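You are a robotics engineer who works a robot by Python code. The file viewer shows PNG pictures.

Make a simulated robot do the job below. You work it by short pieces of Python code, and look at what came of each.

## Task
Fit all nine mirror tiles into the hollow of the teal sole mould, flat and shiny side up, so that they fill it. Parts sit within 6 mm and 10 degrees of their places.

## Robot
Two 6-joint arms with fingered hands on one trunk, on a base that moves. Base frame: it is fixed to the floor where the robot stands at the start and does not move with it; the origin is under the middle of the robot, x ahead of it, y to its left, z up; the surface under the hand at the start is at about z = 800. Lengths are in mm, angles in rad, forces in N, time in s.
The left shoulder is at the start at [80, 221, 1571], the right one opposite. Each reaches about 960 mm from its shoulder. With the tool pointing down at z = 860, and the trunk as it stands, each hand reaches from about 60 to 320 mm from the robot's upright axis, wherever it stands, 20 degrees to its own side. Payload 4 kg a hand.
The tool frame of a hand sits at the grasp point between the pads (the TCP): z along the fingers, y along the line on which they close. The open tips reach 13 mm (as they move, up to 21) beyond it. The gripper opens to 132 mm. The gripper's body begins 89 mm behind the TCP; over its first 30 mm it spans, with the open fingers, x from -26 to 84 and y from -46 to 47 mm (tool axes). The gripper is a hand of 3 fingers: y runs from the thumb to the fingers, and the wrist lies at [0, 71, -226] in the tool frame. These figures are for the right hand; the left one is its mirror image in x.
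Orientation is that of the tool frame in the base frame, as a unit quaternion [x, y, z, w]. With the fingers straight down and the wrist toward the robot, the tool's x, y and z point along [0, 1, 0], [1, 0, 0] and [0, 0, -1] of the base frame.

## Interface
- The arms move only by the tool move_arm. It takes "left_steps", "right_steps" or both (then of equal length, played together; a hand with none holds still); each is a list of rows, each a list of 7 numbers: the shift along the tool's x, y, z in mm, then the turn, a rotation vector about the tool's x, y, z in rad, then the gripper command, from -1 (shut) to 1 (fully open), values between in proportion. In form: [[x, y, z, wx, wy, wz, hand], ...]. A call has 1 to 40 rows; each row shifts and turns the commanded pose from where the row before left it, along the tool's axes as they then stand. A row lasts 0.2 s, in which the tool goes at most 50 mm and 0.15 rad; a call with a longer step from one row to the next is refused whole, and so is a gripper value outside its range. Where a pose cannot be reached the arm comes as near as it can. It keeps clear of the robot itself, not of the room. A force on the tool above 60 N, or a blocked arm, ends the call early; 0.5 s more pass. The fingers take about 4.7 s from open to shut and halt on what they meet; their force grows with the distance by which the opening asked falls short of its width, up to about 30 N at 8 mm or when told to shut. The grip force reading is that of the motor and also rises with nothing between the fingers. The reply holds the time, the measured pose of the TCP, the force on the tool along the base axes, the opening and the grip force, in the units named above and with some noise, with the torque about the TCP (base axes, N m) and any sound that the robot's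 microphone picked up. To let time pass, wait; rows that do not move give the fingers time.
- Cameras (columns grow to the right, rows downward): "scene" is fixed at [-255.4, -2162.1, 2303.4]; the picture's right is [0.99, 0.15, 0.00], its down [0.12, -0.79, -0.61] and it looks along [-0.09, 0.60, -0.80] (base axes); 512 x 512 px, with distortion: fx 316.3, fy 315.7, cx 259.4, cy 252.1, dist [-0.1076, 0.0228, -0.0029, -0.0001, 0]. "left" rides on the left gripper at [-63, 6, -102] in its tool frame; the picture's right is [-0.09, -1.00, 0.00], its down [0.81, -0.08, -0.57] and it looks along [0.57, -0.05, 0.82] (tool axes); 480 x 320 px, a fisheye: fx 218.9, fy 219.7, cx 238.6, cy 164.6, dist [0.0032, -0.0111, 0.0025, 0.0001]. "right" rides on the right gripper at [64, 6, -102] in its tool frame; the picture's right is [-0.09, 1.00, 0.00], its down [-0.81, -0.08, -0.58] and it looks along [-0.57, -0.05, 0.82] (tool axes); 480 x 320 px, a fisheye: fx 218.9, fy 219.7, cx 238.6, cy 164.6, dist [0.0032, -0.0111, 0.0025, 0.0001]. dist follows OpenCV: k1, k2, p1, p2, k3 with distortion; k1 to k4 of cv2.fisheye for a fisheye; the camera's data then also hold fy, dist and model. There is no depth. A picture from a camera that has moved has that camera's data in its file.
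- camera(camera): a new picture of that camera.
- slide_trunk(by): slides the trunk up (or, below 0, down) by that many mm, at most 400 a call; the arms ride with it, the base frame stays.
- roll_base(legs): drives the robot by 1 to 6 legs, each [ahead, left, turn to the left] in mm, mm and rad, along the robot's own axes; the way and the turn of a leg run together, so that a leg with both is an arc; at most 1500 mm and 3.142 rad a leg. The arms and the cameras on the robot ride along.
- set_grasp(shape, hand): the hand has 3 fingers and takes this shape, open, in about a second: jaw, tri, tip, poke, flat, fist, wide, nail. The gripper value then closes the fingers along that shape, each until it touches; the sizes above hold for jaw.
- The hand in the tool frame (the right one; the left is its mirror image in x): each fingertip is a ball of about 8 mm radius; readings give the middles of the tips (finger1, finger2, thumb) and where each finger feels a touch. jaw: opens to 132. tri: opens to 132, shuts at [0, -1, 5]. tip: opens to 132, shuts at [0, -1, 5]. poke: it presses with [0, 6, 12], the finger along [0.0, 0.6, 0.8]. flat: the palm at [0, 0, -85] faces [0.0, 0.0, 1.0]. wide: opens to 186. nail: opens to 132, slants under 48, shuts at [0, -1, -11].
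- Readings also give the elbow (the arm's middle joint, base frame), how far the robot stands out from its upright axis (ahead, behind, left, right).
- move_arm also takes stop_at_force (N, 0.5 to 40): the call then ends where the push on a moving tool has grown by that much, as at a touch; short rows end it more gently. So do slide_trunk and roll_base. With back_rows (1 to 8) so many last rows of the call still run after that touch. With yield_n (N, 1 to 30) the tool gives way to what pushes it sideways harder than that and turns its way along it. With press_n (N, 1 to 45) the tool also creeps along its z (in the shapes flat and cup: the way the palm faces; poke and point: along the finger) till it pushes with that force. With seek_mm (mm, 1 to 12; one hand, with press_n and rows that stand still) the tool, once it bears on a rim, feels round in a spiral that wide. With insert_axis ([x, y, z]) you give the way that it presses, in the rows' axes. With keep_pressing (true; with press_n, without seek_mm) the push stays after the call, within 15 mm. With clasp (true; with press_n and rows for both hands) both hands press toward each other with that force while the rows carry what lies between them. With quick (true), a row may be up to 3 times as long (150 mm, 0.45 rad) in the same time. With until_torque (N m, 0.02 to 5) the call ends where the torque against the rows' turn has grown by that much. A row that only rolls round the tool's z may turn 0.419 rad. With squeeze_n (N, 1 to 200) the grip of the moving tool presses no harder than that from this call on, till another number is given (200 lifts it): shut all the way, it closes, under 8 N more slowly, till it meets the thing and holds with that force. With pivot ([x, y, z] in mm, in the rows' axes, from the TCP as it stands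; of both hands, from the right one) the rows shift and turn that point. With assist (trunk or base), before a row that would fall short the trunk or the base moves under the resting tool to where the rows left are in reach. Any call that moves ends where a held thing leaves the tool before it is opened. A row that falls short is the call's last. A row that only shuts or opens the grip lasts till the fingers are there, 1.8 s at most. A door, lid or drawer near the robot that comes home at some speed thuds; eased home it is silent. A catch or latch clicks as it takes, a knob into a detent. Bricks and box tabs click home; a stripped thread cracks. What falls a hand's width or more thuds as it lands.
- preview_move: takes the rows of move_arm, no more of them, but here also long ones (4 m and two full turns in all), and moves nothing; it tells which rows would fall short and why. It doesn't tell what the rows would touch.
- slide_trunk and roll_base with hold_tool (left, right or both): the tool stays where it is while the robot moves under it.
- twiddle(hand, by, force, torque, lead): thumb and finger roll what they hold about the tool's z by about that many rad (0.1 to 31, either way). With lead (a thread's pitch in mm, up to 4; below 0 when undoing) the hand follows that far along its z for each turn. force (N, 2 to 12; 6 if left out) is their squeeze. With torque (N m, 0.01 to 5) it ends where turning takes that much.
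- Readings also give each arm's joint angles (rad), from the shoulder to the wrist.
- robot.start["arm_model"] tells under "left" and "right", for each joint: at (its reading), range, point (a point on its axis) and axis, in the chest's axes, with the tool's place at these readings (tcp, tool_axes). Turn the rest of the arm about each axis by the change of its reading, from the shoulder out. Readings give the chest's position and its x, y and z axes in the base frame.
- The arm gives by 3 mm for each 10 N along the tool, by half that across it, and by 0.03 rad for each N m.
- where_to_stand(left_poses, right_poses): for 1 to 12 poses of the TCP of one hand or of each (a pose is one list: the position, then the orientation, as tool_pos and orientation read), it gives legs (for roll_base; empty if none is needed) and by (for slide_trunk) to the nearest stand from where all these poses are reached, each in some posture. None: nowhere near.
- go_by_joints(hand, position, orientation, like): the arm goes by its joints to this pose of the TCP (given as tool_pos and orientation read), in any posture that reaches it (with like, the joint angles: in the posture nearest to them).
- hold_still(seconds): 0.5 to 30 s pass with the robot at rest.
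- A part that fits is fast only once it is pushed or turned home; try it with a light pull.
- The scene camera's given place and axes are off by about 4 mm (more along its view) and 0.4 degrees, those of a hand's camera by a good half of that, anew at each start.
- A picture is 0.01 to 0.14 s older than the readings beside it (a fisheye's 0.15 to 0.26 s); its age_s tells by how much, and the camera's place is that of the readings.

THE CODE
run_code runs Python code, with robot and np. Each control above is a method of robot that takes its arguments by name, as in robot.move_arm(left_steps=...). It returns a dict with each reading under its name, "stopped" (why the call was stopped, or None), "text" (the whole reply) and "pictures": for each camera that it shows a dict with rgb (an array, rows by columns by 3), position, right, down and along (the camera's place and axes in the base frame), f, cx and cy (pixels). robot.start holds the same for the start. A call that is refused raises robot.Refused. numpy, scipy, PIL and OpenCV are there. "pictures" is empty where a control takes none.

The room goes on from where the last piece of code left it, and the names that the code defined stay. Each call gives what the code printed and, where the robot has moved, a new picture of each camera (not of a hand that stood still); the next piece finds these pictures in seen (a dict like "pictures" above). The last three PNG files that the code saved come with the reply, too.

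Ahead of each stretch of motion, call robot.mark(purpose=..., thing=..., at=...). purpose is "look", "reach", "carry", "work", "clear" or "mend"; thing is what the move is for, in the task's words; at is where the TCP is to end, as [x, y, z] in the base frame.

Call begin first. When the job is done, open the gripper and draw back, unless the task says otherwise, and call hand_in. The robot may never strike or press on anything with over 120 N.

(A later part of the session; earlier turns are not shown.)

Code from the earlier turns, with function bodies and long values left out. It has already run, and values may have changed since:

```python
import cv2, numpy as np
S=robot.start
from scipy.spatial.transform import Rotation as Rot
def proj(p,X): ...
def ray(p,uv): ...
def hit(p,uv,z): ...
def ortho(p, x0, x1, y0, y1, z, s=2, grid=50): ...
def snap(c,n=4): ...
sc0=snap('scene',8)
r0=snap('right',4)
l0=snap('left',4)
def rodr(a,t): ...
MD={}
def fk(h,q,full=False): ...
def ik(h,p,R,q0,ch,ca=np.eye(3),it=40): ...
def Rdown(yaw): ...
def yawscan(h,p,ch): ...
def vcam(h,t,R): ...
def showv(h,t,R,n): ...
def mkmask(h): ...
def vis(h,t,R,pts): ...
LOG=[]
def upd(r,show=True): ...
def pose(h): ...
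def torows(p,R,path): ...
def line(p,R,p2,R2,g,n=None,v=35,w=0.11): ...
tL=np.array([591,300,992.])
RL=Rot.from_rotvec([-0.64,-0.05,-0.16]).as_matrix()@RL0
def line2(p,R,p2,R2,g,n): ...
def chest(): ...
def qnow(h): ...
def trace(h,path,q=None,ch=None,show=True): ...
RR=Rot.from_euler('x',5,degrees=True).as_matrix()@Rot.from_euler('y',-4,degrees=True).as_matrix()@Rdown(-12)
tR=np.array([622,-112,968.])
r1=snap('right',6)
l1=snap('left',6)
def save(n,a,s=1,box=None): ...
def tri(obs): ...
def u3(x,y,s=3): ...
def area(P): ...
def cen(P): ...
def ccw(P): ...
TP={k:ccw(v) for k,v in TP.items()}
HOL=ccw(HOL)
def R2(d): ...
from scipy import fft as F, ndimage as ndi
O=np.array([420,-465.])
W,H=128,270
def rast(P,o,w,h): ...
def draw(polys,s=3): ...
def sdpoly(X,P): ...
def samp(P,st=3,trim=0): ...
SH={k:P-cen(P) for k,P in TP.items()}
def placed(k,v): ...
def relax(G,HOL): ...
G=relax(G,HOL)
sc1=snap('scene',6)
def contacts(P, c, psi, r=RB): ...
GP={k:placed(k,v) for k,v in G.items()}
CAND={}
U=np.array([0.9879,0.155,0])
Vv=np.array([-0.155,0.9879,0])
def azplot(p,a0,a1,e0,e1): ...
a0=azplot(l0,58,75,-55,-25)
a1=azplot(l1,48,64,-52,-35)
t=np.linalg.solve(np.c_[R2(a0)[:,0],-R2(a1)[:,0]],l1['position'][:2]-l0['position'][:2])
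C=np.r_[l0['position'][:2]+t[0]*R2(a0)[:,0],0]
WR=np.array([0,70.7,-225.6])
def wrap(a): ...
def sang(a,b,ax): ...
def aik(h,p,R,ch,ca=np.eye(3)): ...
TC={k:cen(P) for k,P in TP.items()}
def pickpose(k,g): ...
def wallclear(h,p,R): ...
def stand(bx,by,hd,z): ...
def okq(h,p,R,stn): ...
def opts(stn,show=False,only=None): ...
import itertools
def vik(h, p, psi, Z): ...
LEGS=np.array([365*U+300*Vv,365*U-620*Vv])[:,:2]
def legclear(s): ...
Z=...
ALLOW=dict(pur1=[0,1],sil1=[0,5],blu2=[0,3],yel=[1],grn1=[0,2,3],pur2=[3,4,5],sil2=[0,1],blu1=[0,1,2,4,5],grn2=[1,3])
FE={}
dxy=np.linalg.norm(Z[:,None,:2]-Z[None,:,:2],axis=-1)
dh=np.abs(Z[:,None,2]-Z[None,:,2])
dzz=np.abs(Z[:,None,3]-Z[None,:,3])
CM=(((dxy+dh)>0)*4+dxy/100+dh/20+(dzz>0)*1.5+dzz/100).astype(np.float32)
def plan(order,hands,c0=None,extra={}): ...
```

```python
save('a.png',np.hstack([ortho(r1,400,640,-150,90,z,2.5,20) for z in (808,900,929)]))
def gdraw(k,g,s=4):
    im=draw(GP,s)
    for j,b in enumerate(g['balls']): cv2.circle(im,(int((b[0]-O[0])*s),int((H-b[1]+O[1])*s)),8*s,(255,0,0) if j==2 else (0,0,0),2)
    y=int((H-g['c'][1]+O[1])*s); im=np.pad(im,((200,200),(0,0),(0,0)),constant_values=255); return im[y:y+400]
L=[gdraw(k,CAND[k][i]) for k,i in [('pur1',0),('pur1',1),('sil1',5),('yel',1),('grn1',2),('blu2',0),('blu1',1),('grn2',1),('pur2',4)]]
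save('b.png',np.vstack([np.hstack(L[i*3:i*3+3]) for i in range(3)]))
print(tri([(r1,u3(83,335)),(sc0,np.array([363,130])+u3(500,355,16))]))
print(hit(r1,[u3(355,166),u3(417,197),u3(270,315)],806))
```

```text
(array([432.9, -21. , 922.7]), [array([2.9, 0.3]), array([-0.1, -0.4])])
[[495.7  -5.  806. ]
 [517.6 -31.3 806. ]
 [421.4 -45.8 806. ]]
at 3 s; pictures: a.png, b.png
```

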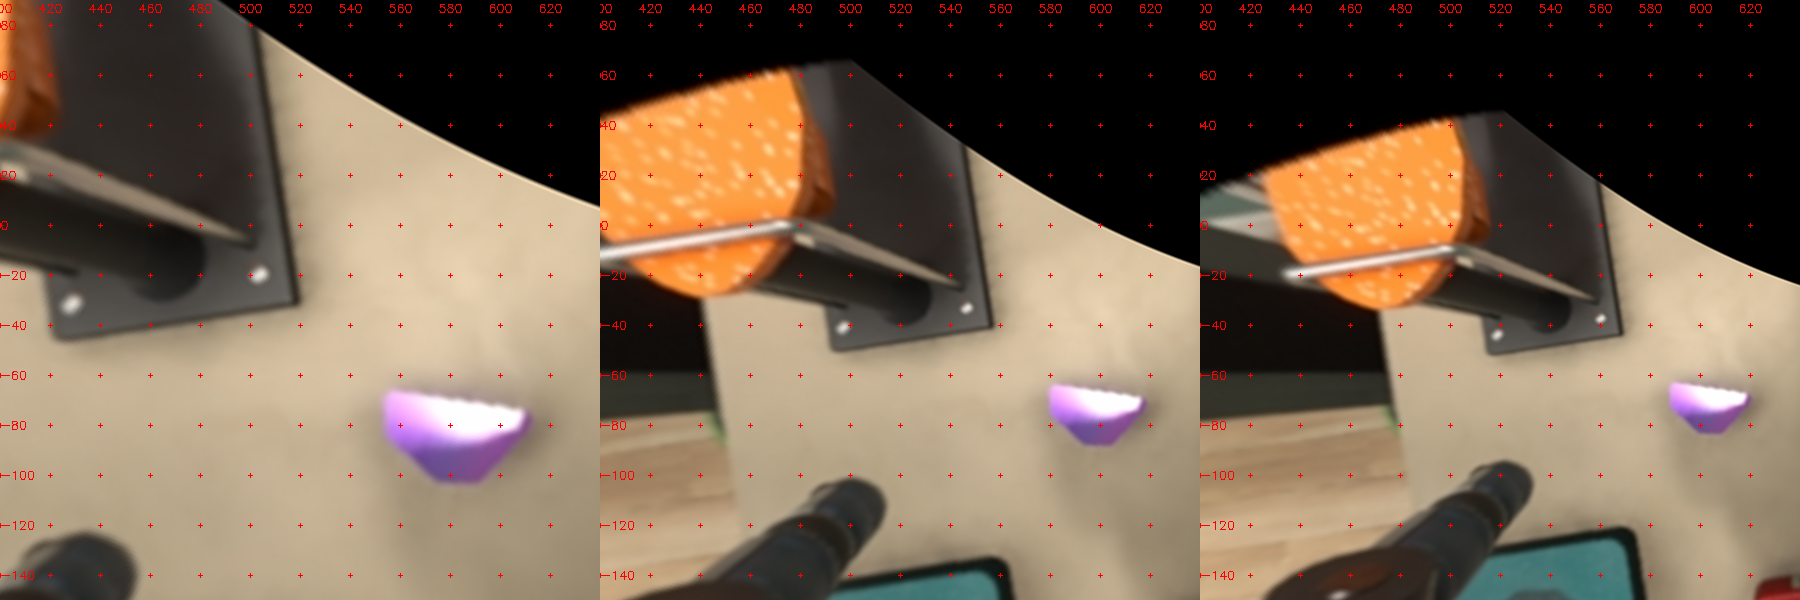

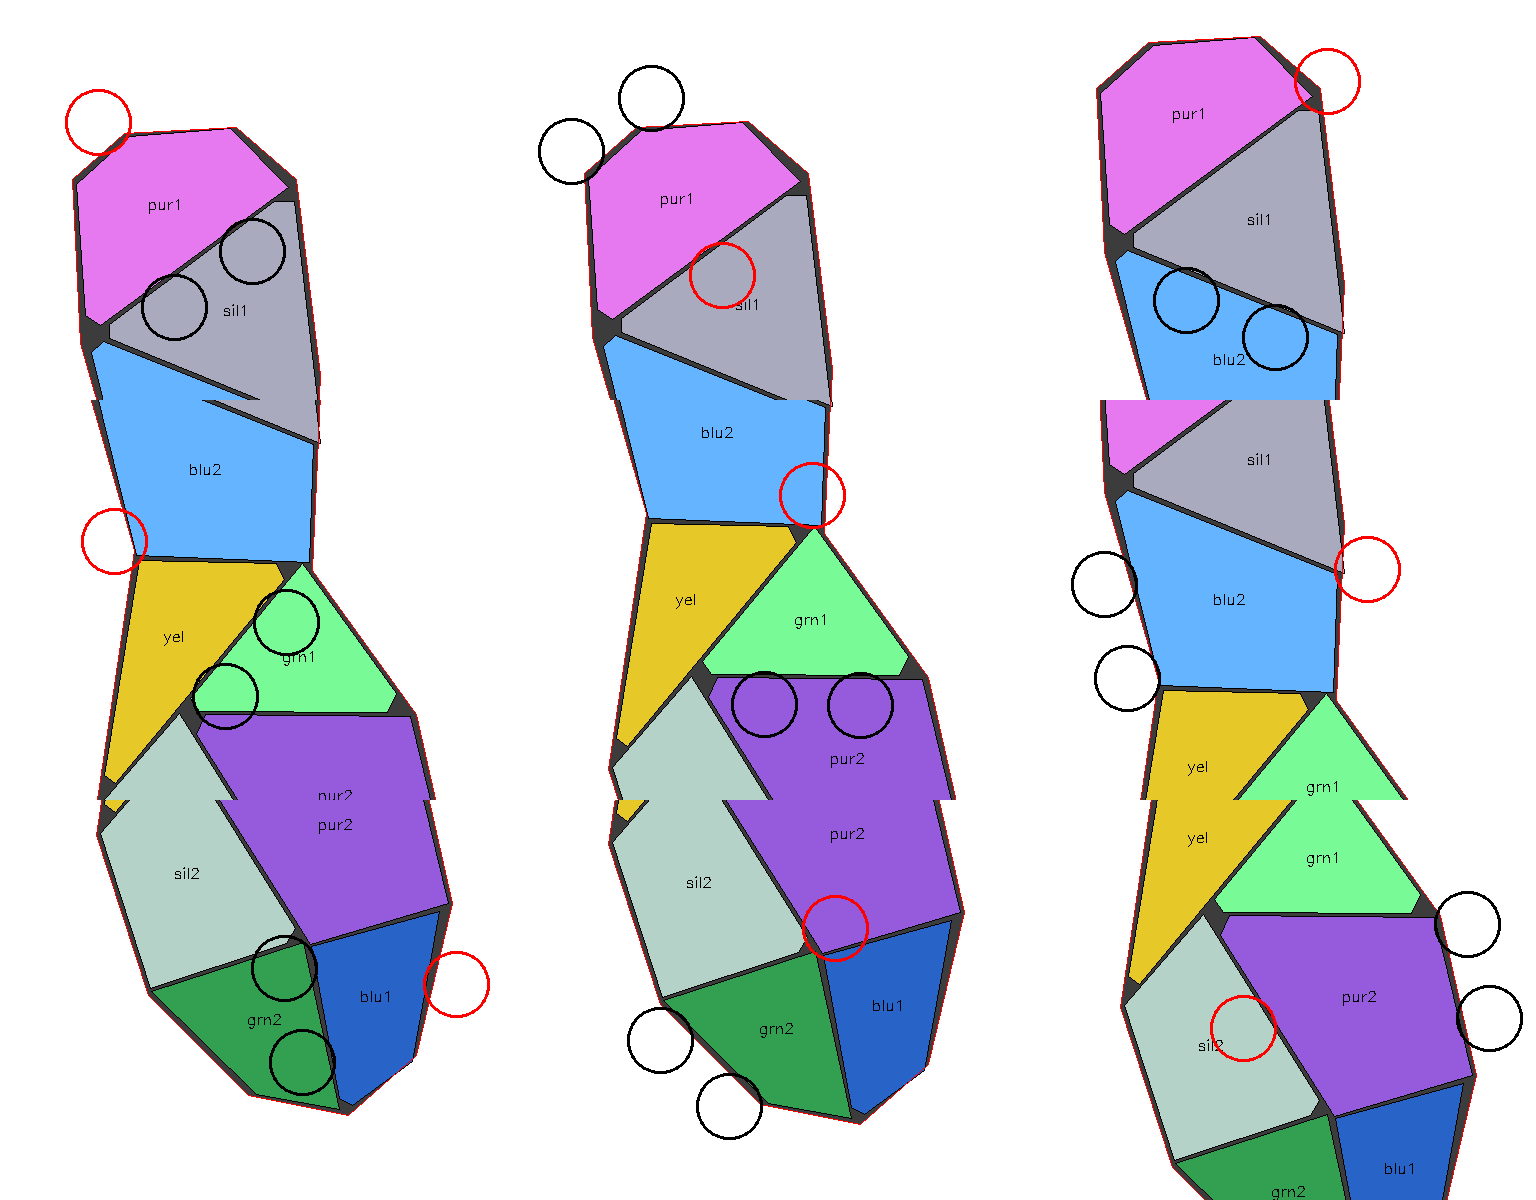

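```python
np.set_printoptions(precision=2,suppress=True,linewidth=200)
def marg(h,p,psi,Zs):
    q,ok=vik(h,p,psi,Zs); r=MD[h]['rng']; mg=np.minimum(q-r[:,0],r[:,1]-q).min(1)
    return np.min([mg,(-q[:,4]-0.2),(q[:,2]-0.4)*0.6],0)
def jobmarg(h,k,i,Zs):
    g=CAND[k][i]; c,ps=pickpose(k,g)
    return np.minimum(*[marg(h,np.r_[c,z],ps,Zs) for z in (817,850)]),np.minimum(*[marg(h,np.r_[g['c'],z],g['psi'],Zs) for z in (833,855)])
ZF=np.array([s for s in itertools.product(range(140,341,10),range(-320,21,10),range(-30,21,5),[1572]) if legclear(np.array(s))>30],float)
def beststand(jobs,Zs=None):
    Zs=ZF if Zs is None else Zs
    M=np.array([m for j in jobs for m in jobmarg(*j,Zs)]); sc=M.min(0)-abs(Zs[:,2])*2e-4
    for i in np.argsort(-sc)[:2]: print(Zs[i],M[:,i],round(legclear(Zs[i])))
beststand([('right','pur1',0),('right','sil1',5),('right','yel',1)])
beststand([('right','pur1',0),('right','sil1',0),('right','yel',1)])
beststand([('left','grn1',2),('left','blu2',0),('left','grn2',1),('left','pur2',4),('left','sil2',1)])
beststand([('left','blu1',1)]); beststand([('left','blu1',5)]); beststand([('left','blu1',2)])
beststand([('right','grn1',2)])
```

```text
[ 140. -170.   15. 1572.] [0.13 0.44 0.11 0.7  0.12 0.13] 154
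[ 160. -150.   10. 1572.] [0.17 0.42 0.1  0.7  0.14 0.11] 153
[ 330.   10.   15. 1572.] [0.11 0.15 0.57 0.32 0.4  0.13] 32
[ 320.    0.   20. 1572.] [0.11 0.16 0.55 0.35 0.41 0.14] 31
[ 140. -300.  -10. 1572.] [0.45 0.12 0.13 0.67 0.38 0.41 0.12 0.25 0.37 0.55] 55
[ 150. -290.   -5. 1572.] [0.47 0.13 0.12 0.64 0.44 0.35 0.14 0.28 0.36 0.51] 40
[ 310. -160.  -30. 1572.] [0.38 0.37] 51
[ 320. -160.  -30. 1572.] [0.38 0.37] 47
[ 310. -170.  -25. 1572.] [0.44 0.44] 40
[ 320. -170.  -25. 1572.] [0.45 0.44] 36
[ 340.  -80.  -25. 1572.] [0.35 0.33] 82
[ 340.  -90.  -25. 1572.] [0.33 0.32] 91
[ 220.  -10.    0. 1572.] [0.21 0.21] 60
[ 240.  -20.    0. 1572.] [0.21 0.2 ] 70
at 3 s; pictures: none, as the robot has not moved
```

```python
SA=np.array([196,-140,0,1572.]); ZP=np.array([[2,0,0,1572.]])+np.linspace(0,1,6)[:,None]*(SA-[2,0,0,1572])
print(pickpose('pur1',CAND['pur1'][0]))
for p,ps in [((575,-95,895),82),((575,-100,895),95),((575,-100,905),105),((565,-110,885),82),((560,-130,880),82)]:
    print(p,ps,marg('right',np.array(p,float),ps,ZP),vik('right',np.array(p,float),ps,ZP)[0][[0,-1]][:,[2,4]].ravel())
# obstacle model: capsules (a,b,r)
OBS={'stack':((435,162,800),(435,162,905),26),'shoe':((440,150,865),(470,20,885),42),'bar':((433,-21,928),(503,-11,928),4),'post':((503,-11,928),(499,-7,800),4),'toe':((468,-8,800),(468,-8,905),27),
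'sign':((594,378,850),(616,250,850),5),'rack':((555,378,815),(580,240,815),28),'tray':((660,-265,775),(720,-255,775),65)}
def body(h,p,R,op=60):
    sx=1 if h=='right' else -1; o=op/2+8
    B=[((0,71,-226),58),((0,26,-172),48),((sx*60,6,-108),28),((0,0,-125),45),((0,38,-95),24),((0,-38,-95),14),((12,o,8),9),((-12,o,8),9),((0,-o,8),9),((12,o/2+28,-40),13),((-12,o/2+28,-40),13),((0,-o/2-28,-40),13)]
    return np.array([p+R@np.array(c,float) for c,r in B]),np.array([r for c,r in B])
def clear(h,path,op=60):
    o={}
    for p,R,g in path:
        X,r=body(h,p,R,op); d={'wall':(822-X@U-r).min(),'lwall':(420-X@Vv-r).min()}
        for n,(a,b,rr) in OBS.items():
            a=np.array(a,float);e=np.array(b)-a; t=np.clip((X-a)@e/(e@e),0,1); d[n]=(np.linalg.norm(X-a-t[:,None]*e,axis=1)-r-rr).min()
        for n in d: o[n]=min(o.get(n,999),round(d[n]))
    return {n:v for n,v in o.items() if v<90}
def gcmd(op): return float(op/66-1)
def fkw(h,q,stn=None):
    c,ca=chest() if stn is None else stn; p,R=fk(h,q); return ca@p+c,ca@R
def retime(P,v=38,w=0.125,n=None):
    d=[max(np.linalg.norm(b[0]-a[0])/v,Rot.from_matrix(a[1].T@b[1]).magnitude()/w) for a,b in zip(P,P[1:])]; s=np.r_[0,np.cumsum(d)]
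    if n is None: n=max(2,int(np.ceil(s[-1]+1.0)))
    wt=np.ones(n); wt[0]=wt[-1]=0.5; ts=np.cumsum(wt)/wt.sum()*s[-1]; out=[]
    for t in ts:
        i=min(np.searchsorted(s,t),len(s)-1); i=max(i,1); f=(t-s[i-1])/max(s[i]-s[i-1],1e-9); a,b=P[i-1],P[i]
        out.append((a[0]+f*(b[0]-a[0]),a[1]@Rot.from_rotvec(f*Rot.from_matrix(a[1].T@b[1]).as_rotvec()).as_matrix(),b[2]))
    return out
def bez(C,n=60):
    from math import comb
    C=np.array(C,float); t=np.linspace(0,1,n)[:,None]; m=len(C)-1
    return sum(comb(m,i)*t**i*(1-t)**(m-i)*C[i] for i in range(m+1))
def jpath(h,p0,R0,p1,R1,g,via=None,stn=None,n=60):
    # orientation as by joint interpolation, position on a Bezier curve (or by joints if via is None)
    stn=chest() if stn is None else stn
    q0=aik(h,p0,R0,*stn)[0][0]; q1=aik(h,p1,R1,*stn)[0][0]; F_=[fkw(h,q0+(q1-q0)*t,stn) for t in np.linspace(0,1,n)]
    B=[f[0] for f in F_] if via is None else bez([p0,*via,p1],n)
    out=[(B[i],F_[i][1],g) for i in range(n)]; out[0]=(np.array(p0,float),R0,g); out[-1]=(np.array(p1,float),R1,g); return out
HR=np.array([570,-105,893.])
pr=retime(jpath('right',*pose('right'),HR,Rdown(92),gcmd(60),via=[(590,-110,930)])); trace('right',pr); print(clear('right',pr,132))
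HL=np.array([575-194,215+140,990.]); RHL=Rot.from_euler('y',-10,degrees=True).as_matrix()@Rdown(135)
pl=retime(jpath('left',*pose('left'),HL,RHL,gcmd(60))); trace('left',pl); print(clear('left',pl,132),np.array([a[0] for a in pl]))
print(clear('left',[(HL+np.array([194,-140,0])*t,RHL,0) for t in np.linspace(0,1,9)]))
```

```text
(array([580.51, -86.05]), np.float64(-277.92073990164107))
(575, -95, 895) 82 [0.15 0.27 0.21 0.14 0.08 0.03] [ 0.65 -1.6   1.16 -1.98]
(575, -100, 895) 95 [0.23 0.33 0.31 0.24 0.17 0.11] [ 0.79 -1.52  1.22 -1.9 ]
(575, -100, 905) 105 [0.32 0.4  0.37 0.29 0.22 0.16] [ 0.93 -1.47  1.3  -1.85]
(565, -110, 885) 82 [0.18 0.29 0.23 0.16 0.1  0.05] [ 0.71 -1.6   1.19 -1.96]
(560, -130, 880) 82 [0.22 0.32 0.24 0.17 0.11 0.06] [ 0.76 -1.59  1.24 -1.95]
[[-0.13  0.69  0.67  0.26 -1.93  0.27  0.    0.07]
 [-0.15  0.64  0.75  0.19 -1.94  0.17  0.01  0.07]
 [-0.16  0.6   0.8   0.12 -1.93  0.06  0.01  0.07]
 [-0.17  0.56  0.85  0.05 -1.92 -0.05  0.01  0.09]
 [-0.19  0.54  0.88 -0.02 -1.9  -0.16  0.01  0.1 ]
 [-0.2   0.52  0.9  -0.09 -1.88 -0.27  0.01  0.13]
 [-0.22  0.5   0.91 -0.15 -1.85 -0.38  0.01  0.15]
 [-0.23  0.48  0.92 -0.22 -1.82 -0.48  0.01  0.19]
 [-0.24  0.47  0.92 -0.28 -1.79 -0.58  0.01  0.22]
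 [-0.26  0.47  0.91 -0.34 -1.75 -0.68  0.01  0.25]
 [-0.28  0.46  0.9  -0.4  -1.72 -0.77  0.    0.29]
 [-0.29  0.46  0.89 -0.46 -1.68 -0.86  0.    0.33]
 [-0.31  0.47  0.86 -0.51 -1.64 -0.94  0.    0.37]
 [-0.33  0.47  0.83 -0.57 -1.6  -1.02  0.    0.41]
 [-0.35  0.48  0.8  -0.63 -1.56 -1.09  0.    0.45]
 [-0.36  0.48  0.78 -0.65 -1.54 -1.13  0.    0.47]]
{'shoe': 49, 'bar': 44, 'post': 44, 'toe': 55}
[[ 0.39  0.33  1.25  0.36 -1.92 -0.43  0.    0.08]
 [ 0.41  0.3   1.29  0.38 -1.9  -0.33  0.    0.11]
 [ 0.42  0.27  1.33  0.41 -1.88 -0.22  0.    0.13]
 [ 0.44  0.23  1.36  0.43 -1.86 -0.11  0.    0.15]
 [ 0.46  0.2   1.4   0.45 -1.84 -0.01  0.    0.17]
 [ 0.47  0.17  1.43  0.48 -1.81  0.1   0.    0.19]
 [ 0.49  0.14  1.47  0.5  -1.79  0.21  0.    0.21]
 [ 0.5   0.11  1.51  0.52 -1.77  0.31  0.    0.24]
 [ 0.52  0.08  1.54  0.55 -1.75  0.42  0.    0.26]
 [ 0.54  0.05  1.58  0.57 -1.73  0.53  0.    0.28]
 [ 0.55  0.02  1.62  0.59 -1.71  0.63  0.    0.3 ]
 [ 0.57 -0.01  1.65  0.62 -1.68  0.74  0.    0.32]
 [ 0.59 -0.04  1.69  0.64 -1.66  0.84  0.    0.34]
 [ 0.6  -0.07  1.72  0.66 -1.64  0.95  0.    0.36]
 [ 0.62 -0.1   1.76  0.68 -1.62  1.05  0.    0.39]
 [ 0.63 -0.13  1.8   0.71 -1.6   1.16  0.    0.41]
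 [ 0.65 -0.16  1.83  0.73 -1.58  1.26  0.    0.43]
 [ 0.67 -0.19  1.87  0.75 -1.56  1.36  0.    0.45]
 [ 0.68 -0.22  1.9   0.78 -1.54  1.47  0.    0.47]
 [ 0.7  -0.25  1.94  0.8  -1.51  1.57  0.    0.49]
 [ 0.71 -0.27  1.96  0.81 -1.51  1.62  0.    0.5 ]]
{'lwall': 2} [[589.08 303.55 990.31]
 [585.6  314.63 986.11]
 [580.8  325.51 982.46]
 [574.69 336.03 979.32]
 [567.32 346.02 976.64]
 [558.75 355.32 974.37]
 [549.08 363.77 972.5 ]
 [538.4  371.24 971.  ]
 [526.85 377.61 969.85]
 [514.56 382.76 969.05]
 [501.67 386.61 968.62]
 [488.37 389.09 968.57]
 [474.8  390.15 968.92]
 [461.14 389.78 969.73]
 [447.55 387.95 971.04]
 [434.21 384.7  972.9 ]
 [421.28 380.08 975.38]
 [408.89 374.16 978.55]
 [397.19 367.03 982.47]
 [386.29 358.8  987.23]
 [381.   355.   990.  ]]
{'lwall': 7}
at 3 s; pictures: none, as the robot has not moved
```

```python
qw=np.array([0.38,-0.36,1.98,0.5,-1.78,0.9]); HL,RHL=fkw('left',qw); print(HL,RHL[:,2],HL+RHL@WR)
pl=retime(jpath('left',*pose('left'),HL,RHL,gcmd(62)),n=len(pr)); print(clear('left',pl,132),min(a[0][2] for a in pl))
print(clear('left',[(HL+np.array([194,-140,0])*t,RHL,0) for t in np.linspace(0,1,9)]))
XL,rL=body('left',HL+[194,-140,0],RHL); XR,rR=body('right',HR,Rdown(92)); print((np.linalg.norm(XL[:,None]-XR[None],axis=-1)-rL[:,None]-rR).min())
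rl=torows(*pose('left'),pl); rr=torows(*pose('right'),pr)
print(robot.preview_move(left_steps=rl,right_steps=rr)['text'])
```

```text
[344.97 279.19 956.37] [ 0.24  0.14 -0.96] [ 308.17  313.6  1187.35]
{'lwall': 44, 'stack': 50, 'shoe': 59} 945.2711020133906
{'stack': 3, 'shoe': 27}
66.72301695707031
every row is in reach
left fingertips at the last pose, as now bent (base frame): [[376.0, 348.0, 969.0], [353.0, 355.0, 964.0], [326.0, 211.0, 937.0]]
right fingertips at the last pose, as now bent (base frame): [[557.0, -31.0, 888.0], [581.0, -30.0, 888.0], [574.0, -179.0, 888.0]]
at 3 s; pictures: scene
```

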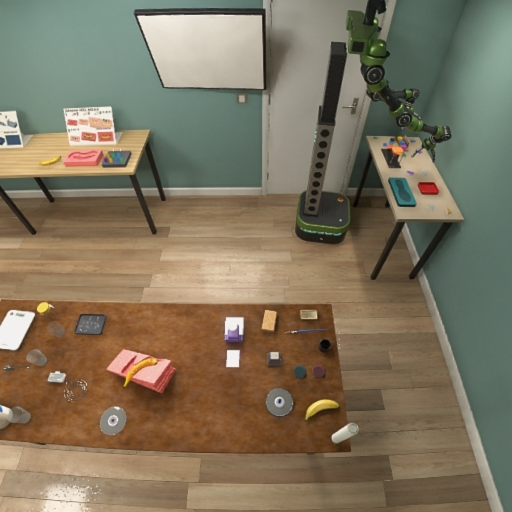

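```python
qw=np.array([0.36,-0.34,2.15,0.5,-1.85,0.8]); HL,RHL=fkw('left',qw); print(HL,RHL[:,2],HL+RHL@WR)
pl=retime(jpath('left',*pose('left'),HL,RHL,gcmd(62)),n=len(pr)); c1=clear('left',pl,132)
c2=clear('left',[(HL+np.array([194,-140,0])*t,RHL,0) for t in np.linspace(0,1,9)]); print(c1,c2)
XL,rL=body('left',HL+[194,-140,0],RHL); XR,rR=body('right',HR,Rdown(92)); print((np.linalg.norm(XL[:,None]-XR[None],axis=-1)-rL[:,None]-rR).min())
CMD={'left':(tL,RL),'right':(tR,RR)}
rl=torows(*pose('left'),pl); rr=torows(*pose('right'),pr)
pv=robot.preview_move(left_steps=rl,right_steps=rr)['text']; print(pv)
if 'every row' in pv and min([*c1.values(),*c2.values()])>35:
    robot.mark(purpose='reach',thing='purple heel mirror tile',at=HR.tolist())
    upd(robot.move_arm(left_steps=rl,right_steps=rr))
    robot.camera(camera='right'); r2=snap('right',4); l2=snap('left',4)
    save('a.png',r2['rgb'],3); save('b.png',l2['rgb'],3)
```

```text
[ 384.84  281.83 1026.83] [ 0.42  0.15 -0.9 ] [ 314.7   310.81 1250.74]
{'lwall': 44, 'stack': 64, 'shoe': 82} {'stack': 74}
56.31678979313932
every row is in reach
left fingertips at the last pose, as now bent (base frame): [[422.0, 344.0, 1049.0], [402.0, 355.0, 1041.0], [360.0, 217.0, 1000.0]]
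right fingertips at the last pose, as now bent (base frame): [[557.0, -31.0, 888.0], [581.0, -30.0, 888.0], [574.0, -179.0, 888.0]]
t: 7.2
left_tool_pos: [383.0, 283.0, 1027.3]
left_orientation: [0.209, 0.95, 0.122, 0.195]
left_force: [0.4, -0.3, 0.0]
left_ft_torque: [0.03, -0.01, 0.02]
left_opening: 61.2
left_grip_force: 0.0
left_shape: jaw
left_fingertips: [[-12.6, 38.7, 4.8], [12.5, 38.9, 4.4], [0.0, -39.2, 4.4]]
left_joint angles: [0.37, -0.349, 0.0, 2.162, 0.497, -1.857, 0.785]
left_elbow: [-4.9, 187.7, 1208.2]
right_tool_pos: [572.2, -103.5, 893.5]
right_orientation: [-0.017, 1.0, 0.002, 0.001]
right_force: [-0.4, 0.4, -0.4]
right_ft_torque: [0.0, -0.03, -0.05]
right_opening: 58.4
right_grip_force: 0.0
right_shape: jaw
right_fingertips: [[11.7, 37.4, 6.1], [-12.0, 37.2, 6.2], [0.4, -39.3, 3.3]]
right_joint angles: [-0.365, 0.471, 0.0, 0.808, -0.651, -1.546, -1.129]
right_elbow: [270.7, -147.2, 1253.2]
left joints allow a turn about the tool's z of: [0.349, -0.524]
right joints allow a turn about the tool's z of: [0.698, -1.571]
trunk travel left (down, up): [-824.0, 16.0]
robot x, y, heading: [2.4, -0.1, 0.002]
stands out: [623.0, 290.0, 371.0, 313.0]
chest position: [2.8, -0.0, 1571.3]
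chest axes: [[1.0, 0.0, -0.0019], [0.0, 1.0, -0.0005], [0.0019, 0.0005, 1.0]]
at 7 s; pictures: scene, right, left, a.png, b.png
```

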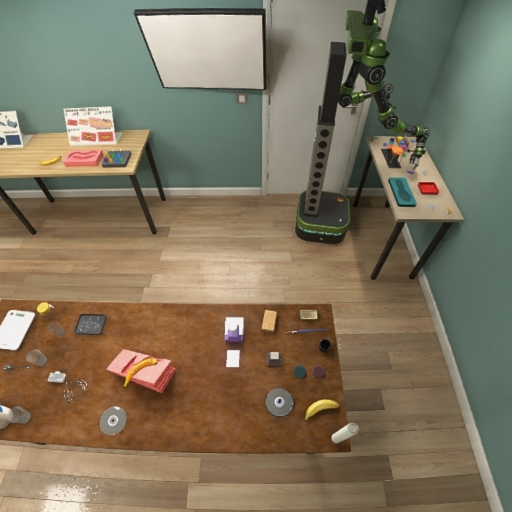

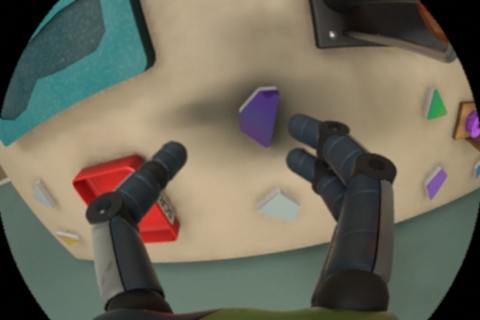

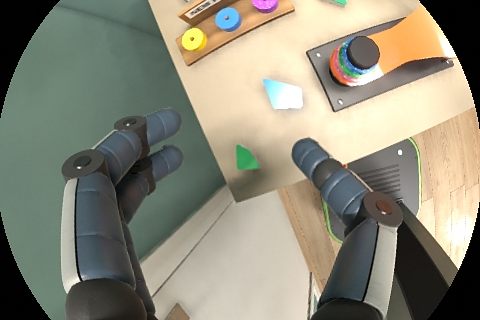

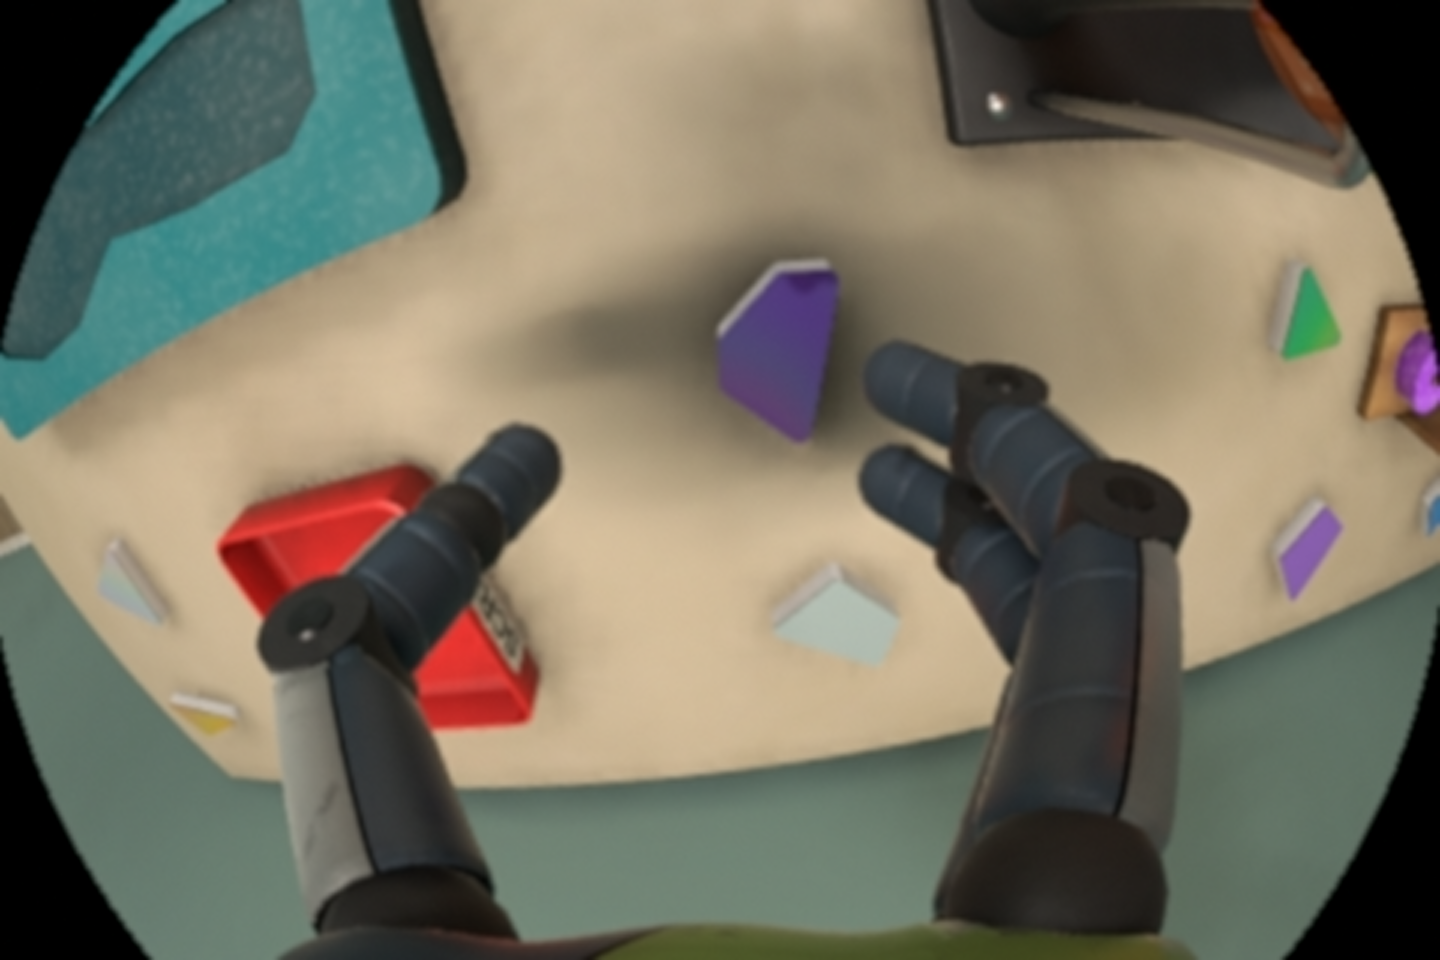

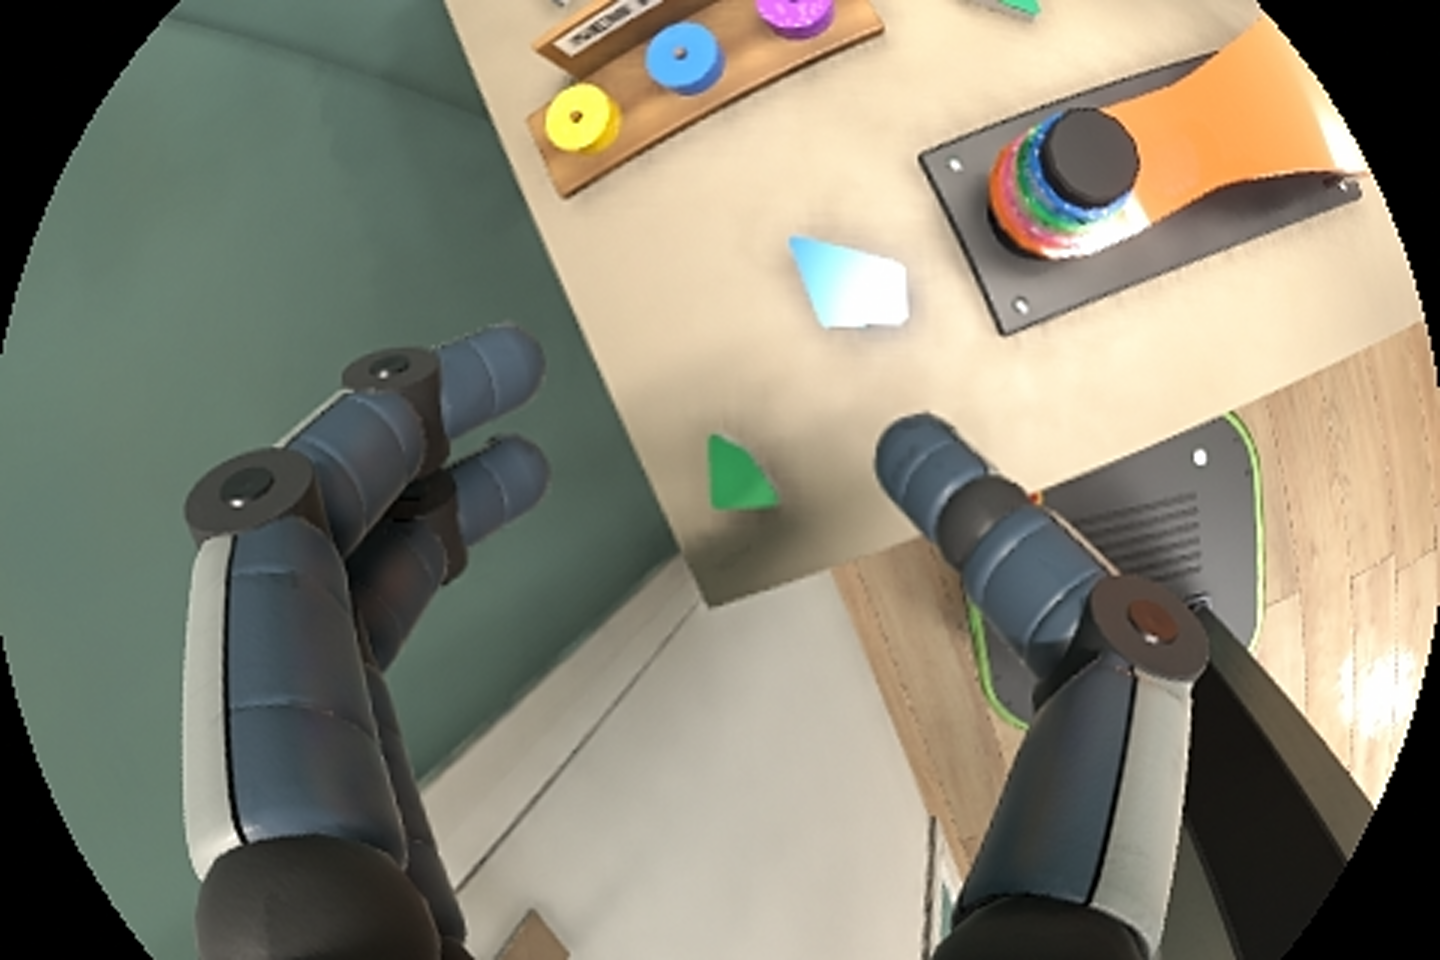

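```python
import re
def campose(p): return p['position'],Rot.from_matrix(np.c_[p['right'],p['down'],p['along']]).as_matrix()
def parse(t,k): return np.array(eval(re.search('^'+k+': (.*)$',t,re.M).group(1)))
for h,ps in (('right',[r0,r1,r2]),('left',[l0,l1,l2])):
    for p,t in zip(ps,[S['text']]+LOG):
        R=Rot.from_quat(parse(t,h+'_orientation')).as_matrix(); c,A=campose(p); print(h,R.T@(c-parse(t,h+'_tool_pos')),Rot.from_matrix(R.T@A).as_rotvec(degrees=True))
ims=[ortho(p,x-45,x+45,y-45,y+45,810,5,10) for p,x,y in [(r2,580,-92),(r2,700,-62),(r2,675,-452),(r2,563,135),(l2,342,346),(l2,423,260)]]
save('a.png',np.vstack([np.hstack(ims[i*3:i*3+3]) for i in range(2)]))
save('b.png',np.hstack([ortho(p,390,570,-490,-160,820,4,20) for p in (r0,r2)]))
```

```text
right [  65.2     5.61 -102.62] [-26.6  -29.1   92.03]
right [  63.6     4.16 -101.56] [-26.48 -29.07  92.08]
right [  65.58    4.94 -100.12] [-26.45 -29.14  92.14]
left [ -62.91    4.76 -102.53] [-26.5   28.88 -91.99]
left [ -62.75    4.93 -101.23] [-26.46  29.21 -92.13]
left [ -63.79    6.73 -102.66] [-26.67  29.18 -92.05]
at 7 s; pictures: a.png, b.png
```

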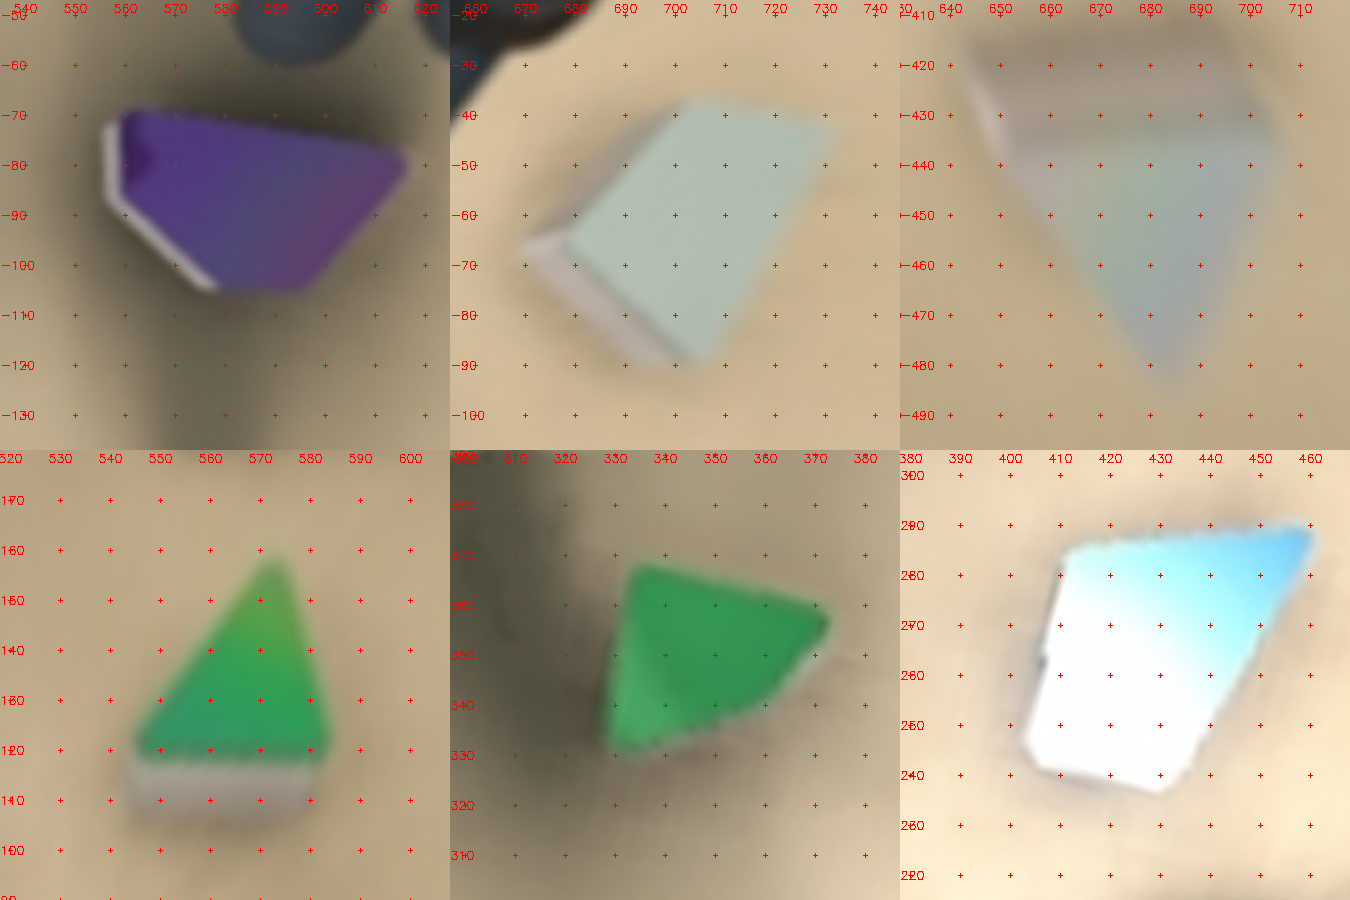

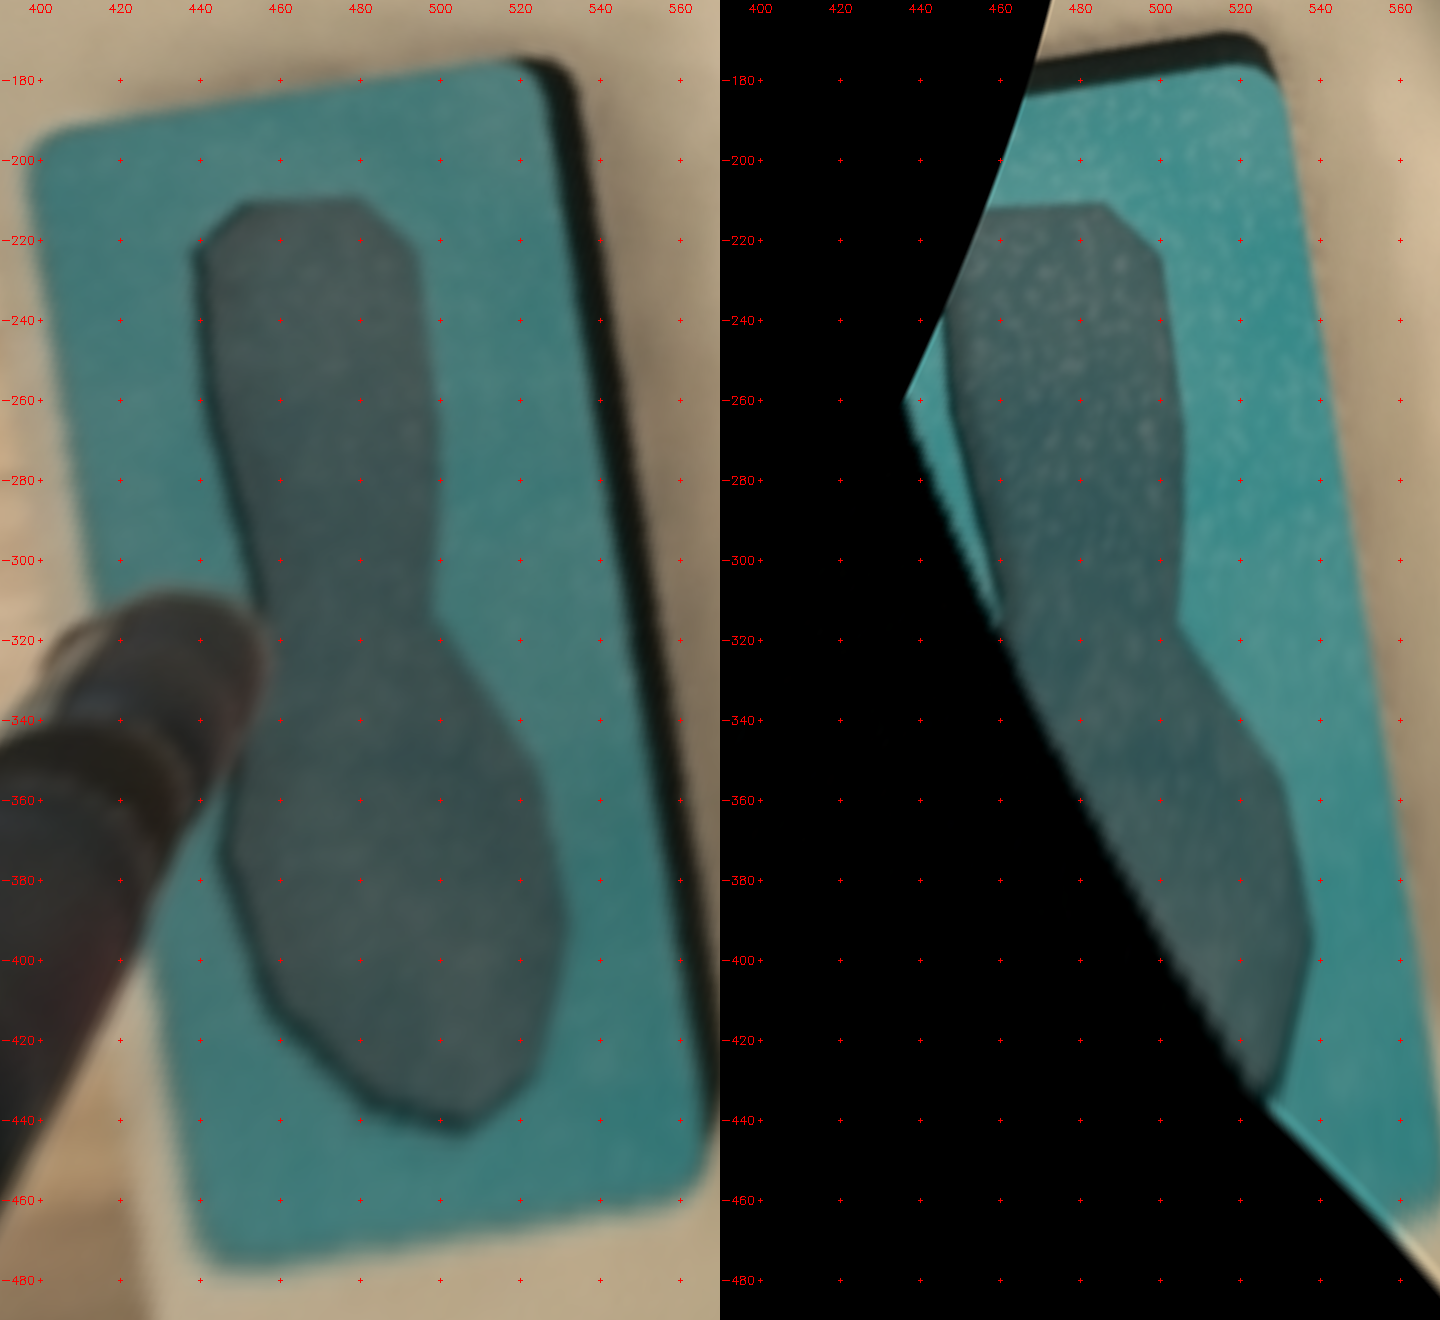

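```python
CC={'left':np.zeros(6),'right':np.zeros(6)}
def corr(p,d):
    c,A=campose(p); q=dict(p); q['position']=c+A@d[:3]; A=A@Rot.from_rotvec(np.radians(d[3:])).as_matrix(); q.update(right=A[:,0],down=A[:,1],along=A[:,2]); return q
def smp(im,uv):
    sh=uv.shape[:-1]; u=uv.reshape(-1,2); return np.stack([ndi.map_coordinates(im[...,c],[u[:,1],u[:,0]],order=1,mode='nearest') for c in range(3)],-1).reshape(*sh,3)
CT={'right':(np.array([64.3,5.6,-101.8]),Rot.from_rotvec([-26.52,-29.1,92.07],degrees=True).as_matrix()),'left':(np.array([-63.2,5.7,-102.]),Rot.from_rotvec([-26.53,29.1,-92.07],degrees=True).as_matrix())}
def toolpose(h,p): c,A=campose(p); R=A@CT[h][1].T; return c-R@CT[h][0],R
def fmask(h,p,tips,grow=2.5):
    m=np.zeros((320,480),np.uint8); cv2.circle(m,(239,160),234,1,-1); m[:4]=0; m[-14:]=0
    t,R=toolpose(h,p); pc=corr(p,CC[h])
    for i,tp in enumerate(tips):
        tp=np.array(tp); kn=np.array([tp[0],58,-37.]) if i<2 else np.array([0,-64,-37.]); bs=np.array([tp[0],np.sign(kn[1])*32,-90.])
        for a,b,r0_,r1_ in ((tp,kn,8,14),(kn,bs,14,14)):
            for s in np.linspace(0,1,14):
                X=t+R@(a+(b-a)*s); uv=proj(pc,X); cv2.circle(m,(int(round(uv[0])),int(round(uv[1]))),int((r0_+(r1_-r0_)*s+grow)/np.linalg.norm(X-pc['position'])*225),0,-1)
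    return m
def edgepts(pc,V,minlen=11,step=2.5,trim=2.5):
    E=[];UV=[];N=[];SC=[]; nz=np.cross(V[1]-V[0],V[2]-V[1]); nz=nz/np.linalg.norm(nz)*np.sign(nz[2])
    for i,(a,b) in enumerate(zip(V,np.roll(V,-1,0))):
        L=np.linalg.norm(b-a)
        if L<minlen: continue
        e=(b-a)/L; n=np.cross(e,nz); lp=np.linalg.norm(proj(pc,a)-proj(pc,b)); tr=max(trim,3*L/lp)
        if L<2*tr+1: continue
        X=a+e*np.linspace(tr,L-tr,max(2,int(lp*(L-2*tr)/L/step)+1))[:,None]; uv=proj(pc,X); t=proj(pc,X+e*.1)-uv; t/=np.linalg.norm(t,axis=1)[:,None]
        nn=np.c_[t[:,1],-t[:,0]]; s=((proj(pc,X+n*.1)-uv)*nn).sum(1)*10; nn*=np.sign(s)[:,None]
        E+=[i]*len(X); UV.append(uv); N.append(nn); SC.append(abs(s))
    if not E: return None
    return np.array(E),np.vstack(UV),np.vstack(N),np.concatenate(SC)
SIG=dict(yel=(0.3,0.7,-1.2),sil=(-1,0.05,1.05),pur=(0.1,-1,1),grn=(-0.9,1,-0.05),blu=(-0.9,0,1),hol=(0.75,-0.5,-0.5),out=(-1,0.5,0.6))
def detect(pc,mask,V,kind,search=0,rng_=2.5,trim=2.5,thr=1.2,minlen=11):
    r=edgepts(pc,V,trim=trim,minlen=minlen)
    if r is None: return None
    E,uv,N,sc=r; w=np.array(SIG[kind[:3]]); im=pc['rgb']
    def inside(uv): return mask[np.clip(uv[:,1].round().astype(int),0,319),np.clip(uv[:,0].round().astype(int),0,479)]>0
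    ok=inside(uv); E,uv,N,sc=E[ok],uv[ok],N[ok],sc[ok]
    if len(E)<6: return None
    if search:
        D=np.array(list(itertools.product(np.arange(-search,search+.1,0.5),repeat=2))); X=uv[None]+D[:,None]
        g=(smp(im,X-N)-smp(im,X+N))@w; uv=uv+D[np.argmax((np.sign(g)*np.sqrt(abs(g))).sum(1))]
    s=np.arange(-rng_-2,rng_+2.01,0.125); T=np.c_[-N[:,1],N[:,0]]
    pr=np.mean([smp(im,uv[:,None]+s[None,:,None]*N[:,None]+a*T[:,None])@w for a in (-1.2,-0.4,0.4,1.2)],0)
    g=-ndi.gaussian_filter1d(pr,6,axis=1,order=1)*8; g=g[:,16:-16]; j=g.argmax(1); pk=g.max(1)
    q=uv+s[16:-16][j][:,None]*N; ok=(j>0)&(j<g.shape[1]-1)&(pk>thr)&inside(q)
    if ok.sum()<5: return None
    return dict(E=E[ok],uv=q[ok],sc=sc[ok],pk=pk[ok])
def toL(P):
    e=np.roll(P,-1,0)-P; a=np.arctan2(-e[:,0],e[:,1]); return np.c_[a,P[:,0]*np.cos(a)+P[:,1]*np.sin(a)]
def toP(L):
    n=np.c_[np.cos(L[:,0]),np.sin(L[:,0])]; return np.array([np.linalg.solve([n[i-1],n[i]],[L[i-1,1],L[i,1]]) for i in range(len(L))])
MC=np.array([483.,-325.])
OBJ={k:SH[k].copy() for k in SH}; OBJ['hol']=HOL-MC; OBJ['out']=ccw([(395,-194),(525,-173),(570,-458),(439.5,-479)])-MC
POS={k:np.r_[TC[k],0.] for k in SH}; POS['M']=np.r_[MC,0.]; ZZ={'t':810.,'m':820.}
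def inst(k): return ('M','m') if k in ('hol','out') else (k,'t')
def verts(k,pos=None,z=None):
    a,b=inst(k); pos=POS[a] if pos is None else pos; z=ZZ[b] if z is None else z; P=OBJ[k]@R2(pos[2]).T+pos[:2]; return np.c_[P,np.full(len(P),z)]
VIEWS={}
def addview(n,h,p,tips,ks,search=7):
    v=dict(h=h,p=p,tips=np.array(tips),d=np.zeros(6),ks=ks); VIEWS[n]=v; redetect(n,search)
def vc(n): v=VIEWS[n]; return corr(v['p'],CC[v['h']]+v['d'])
def redetect(n,search=0):
    v=VIEWS[n]; m=fmask(v['h'],v['p'],v['tips']); v['obs']={}
    for k in v['ks']:
        o=detect(vc(n),m,verts(k),k,search,trim=13 if k=='out' else 2.5)
        if o: v['obs'][k]=o
def ov(n,s=3):
    v=VIEWS[n]; im=np.clip(cv2.resize(v['p']['rgb'],None,fx=s,fy=s,interpolation=cv2.INTER_CUBIC),0,255).astype(np.uint8)
    for k,o in v['obs'].items():
        for u in o['uv']: cv2.circle(im,tuple(int(a) for a in ((u+.5)*s-.5).round()),1,(255,0,0),-1)
    t,R=toolpose(v['h'],v['p']); pc=corr(v['p'],CC[v['h']])
    for tp in v['tips']:
        X=t+R@tp; d=X-pc['position']; d/=np.linalg.norm(d); a=np.cross(d,[0,1,0.1]); a/=np.linalg.norm(a); b=np.cross(d,a); th=np.linspace(0,6.283,40)[:,None]
        cv2.polylines(im,[((proj(pc,X+8*(a*np.cos(th)+b*np.sin(th)))+.5)*s-.5).round().astype(np.int32)],True,(255,255,0))
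    return im
tx=[S['text']]+LOG
addview('r0','right',r0,parse(tx[0],'right_fingertips'),['hol','out','sil1','yel'])
addview('r1','right',r1,parse(tx[1],'right_fingertips'),['hol','out','pur1','sil2','sil1'])
addview('r2','right',r2,parse(tx[2],'right_fingertips'),['hol','out','pur1','sil2','sil1','yel','grn1','pur2'])
addview('l0','left',l0,parse(tx[0],'left_fingertips'),['blu1'])
addview('l1','left',l1,parse(tx[1],'left_fingertips'),['blu1','blu2','grn1','grn2','pur2'])
addview('l2','left',l2,parse(tx[2],'left_fingertips'),['blu2','grn2'])
for n,f in (('r0','a'),('r2','b'),('l2','c')): save(f+'.png',ov(n))
```

```text
at 7 s; pictures: a.png, b.png, c.png
```

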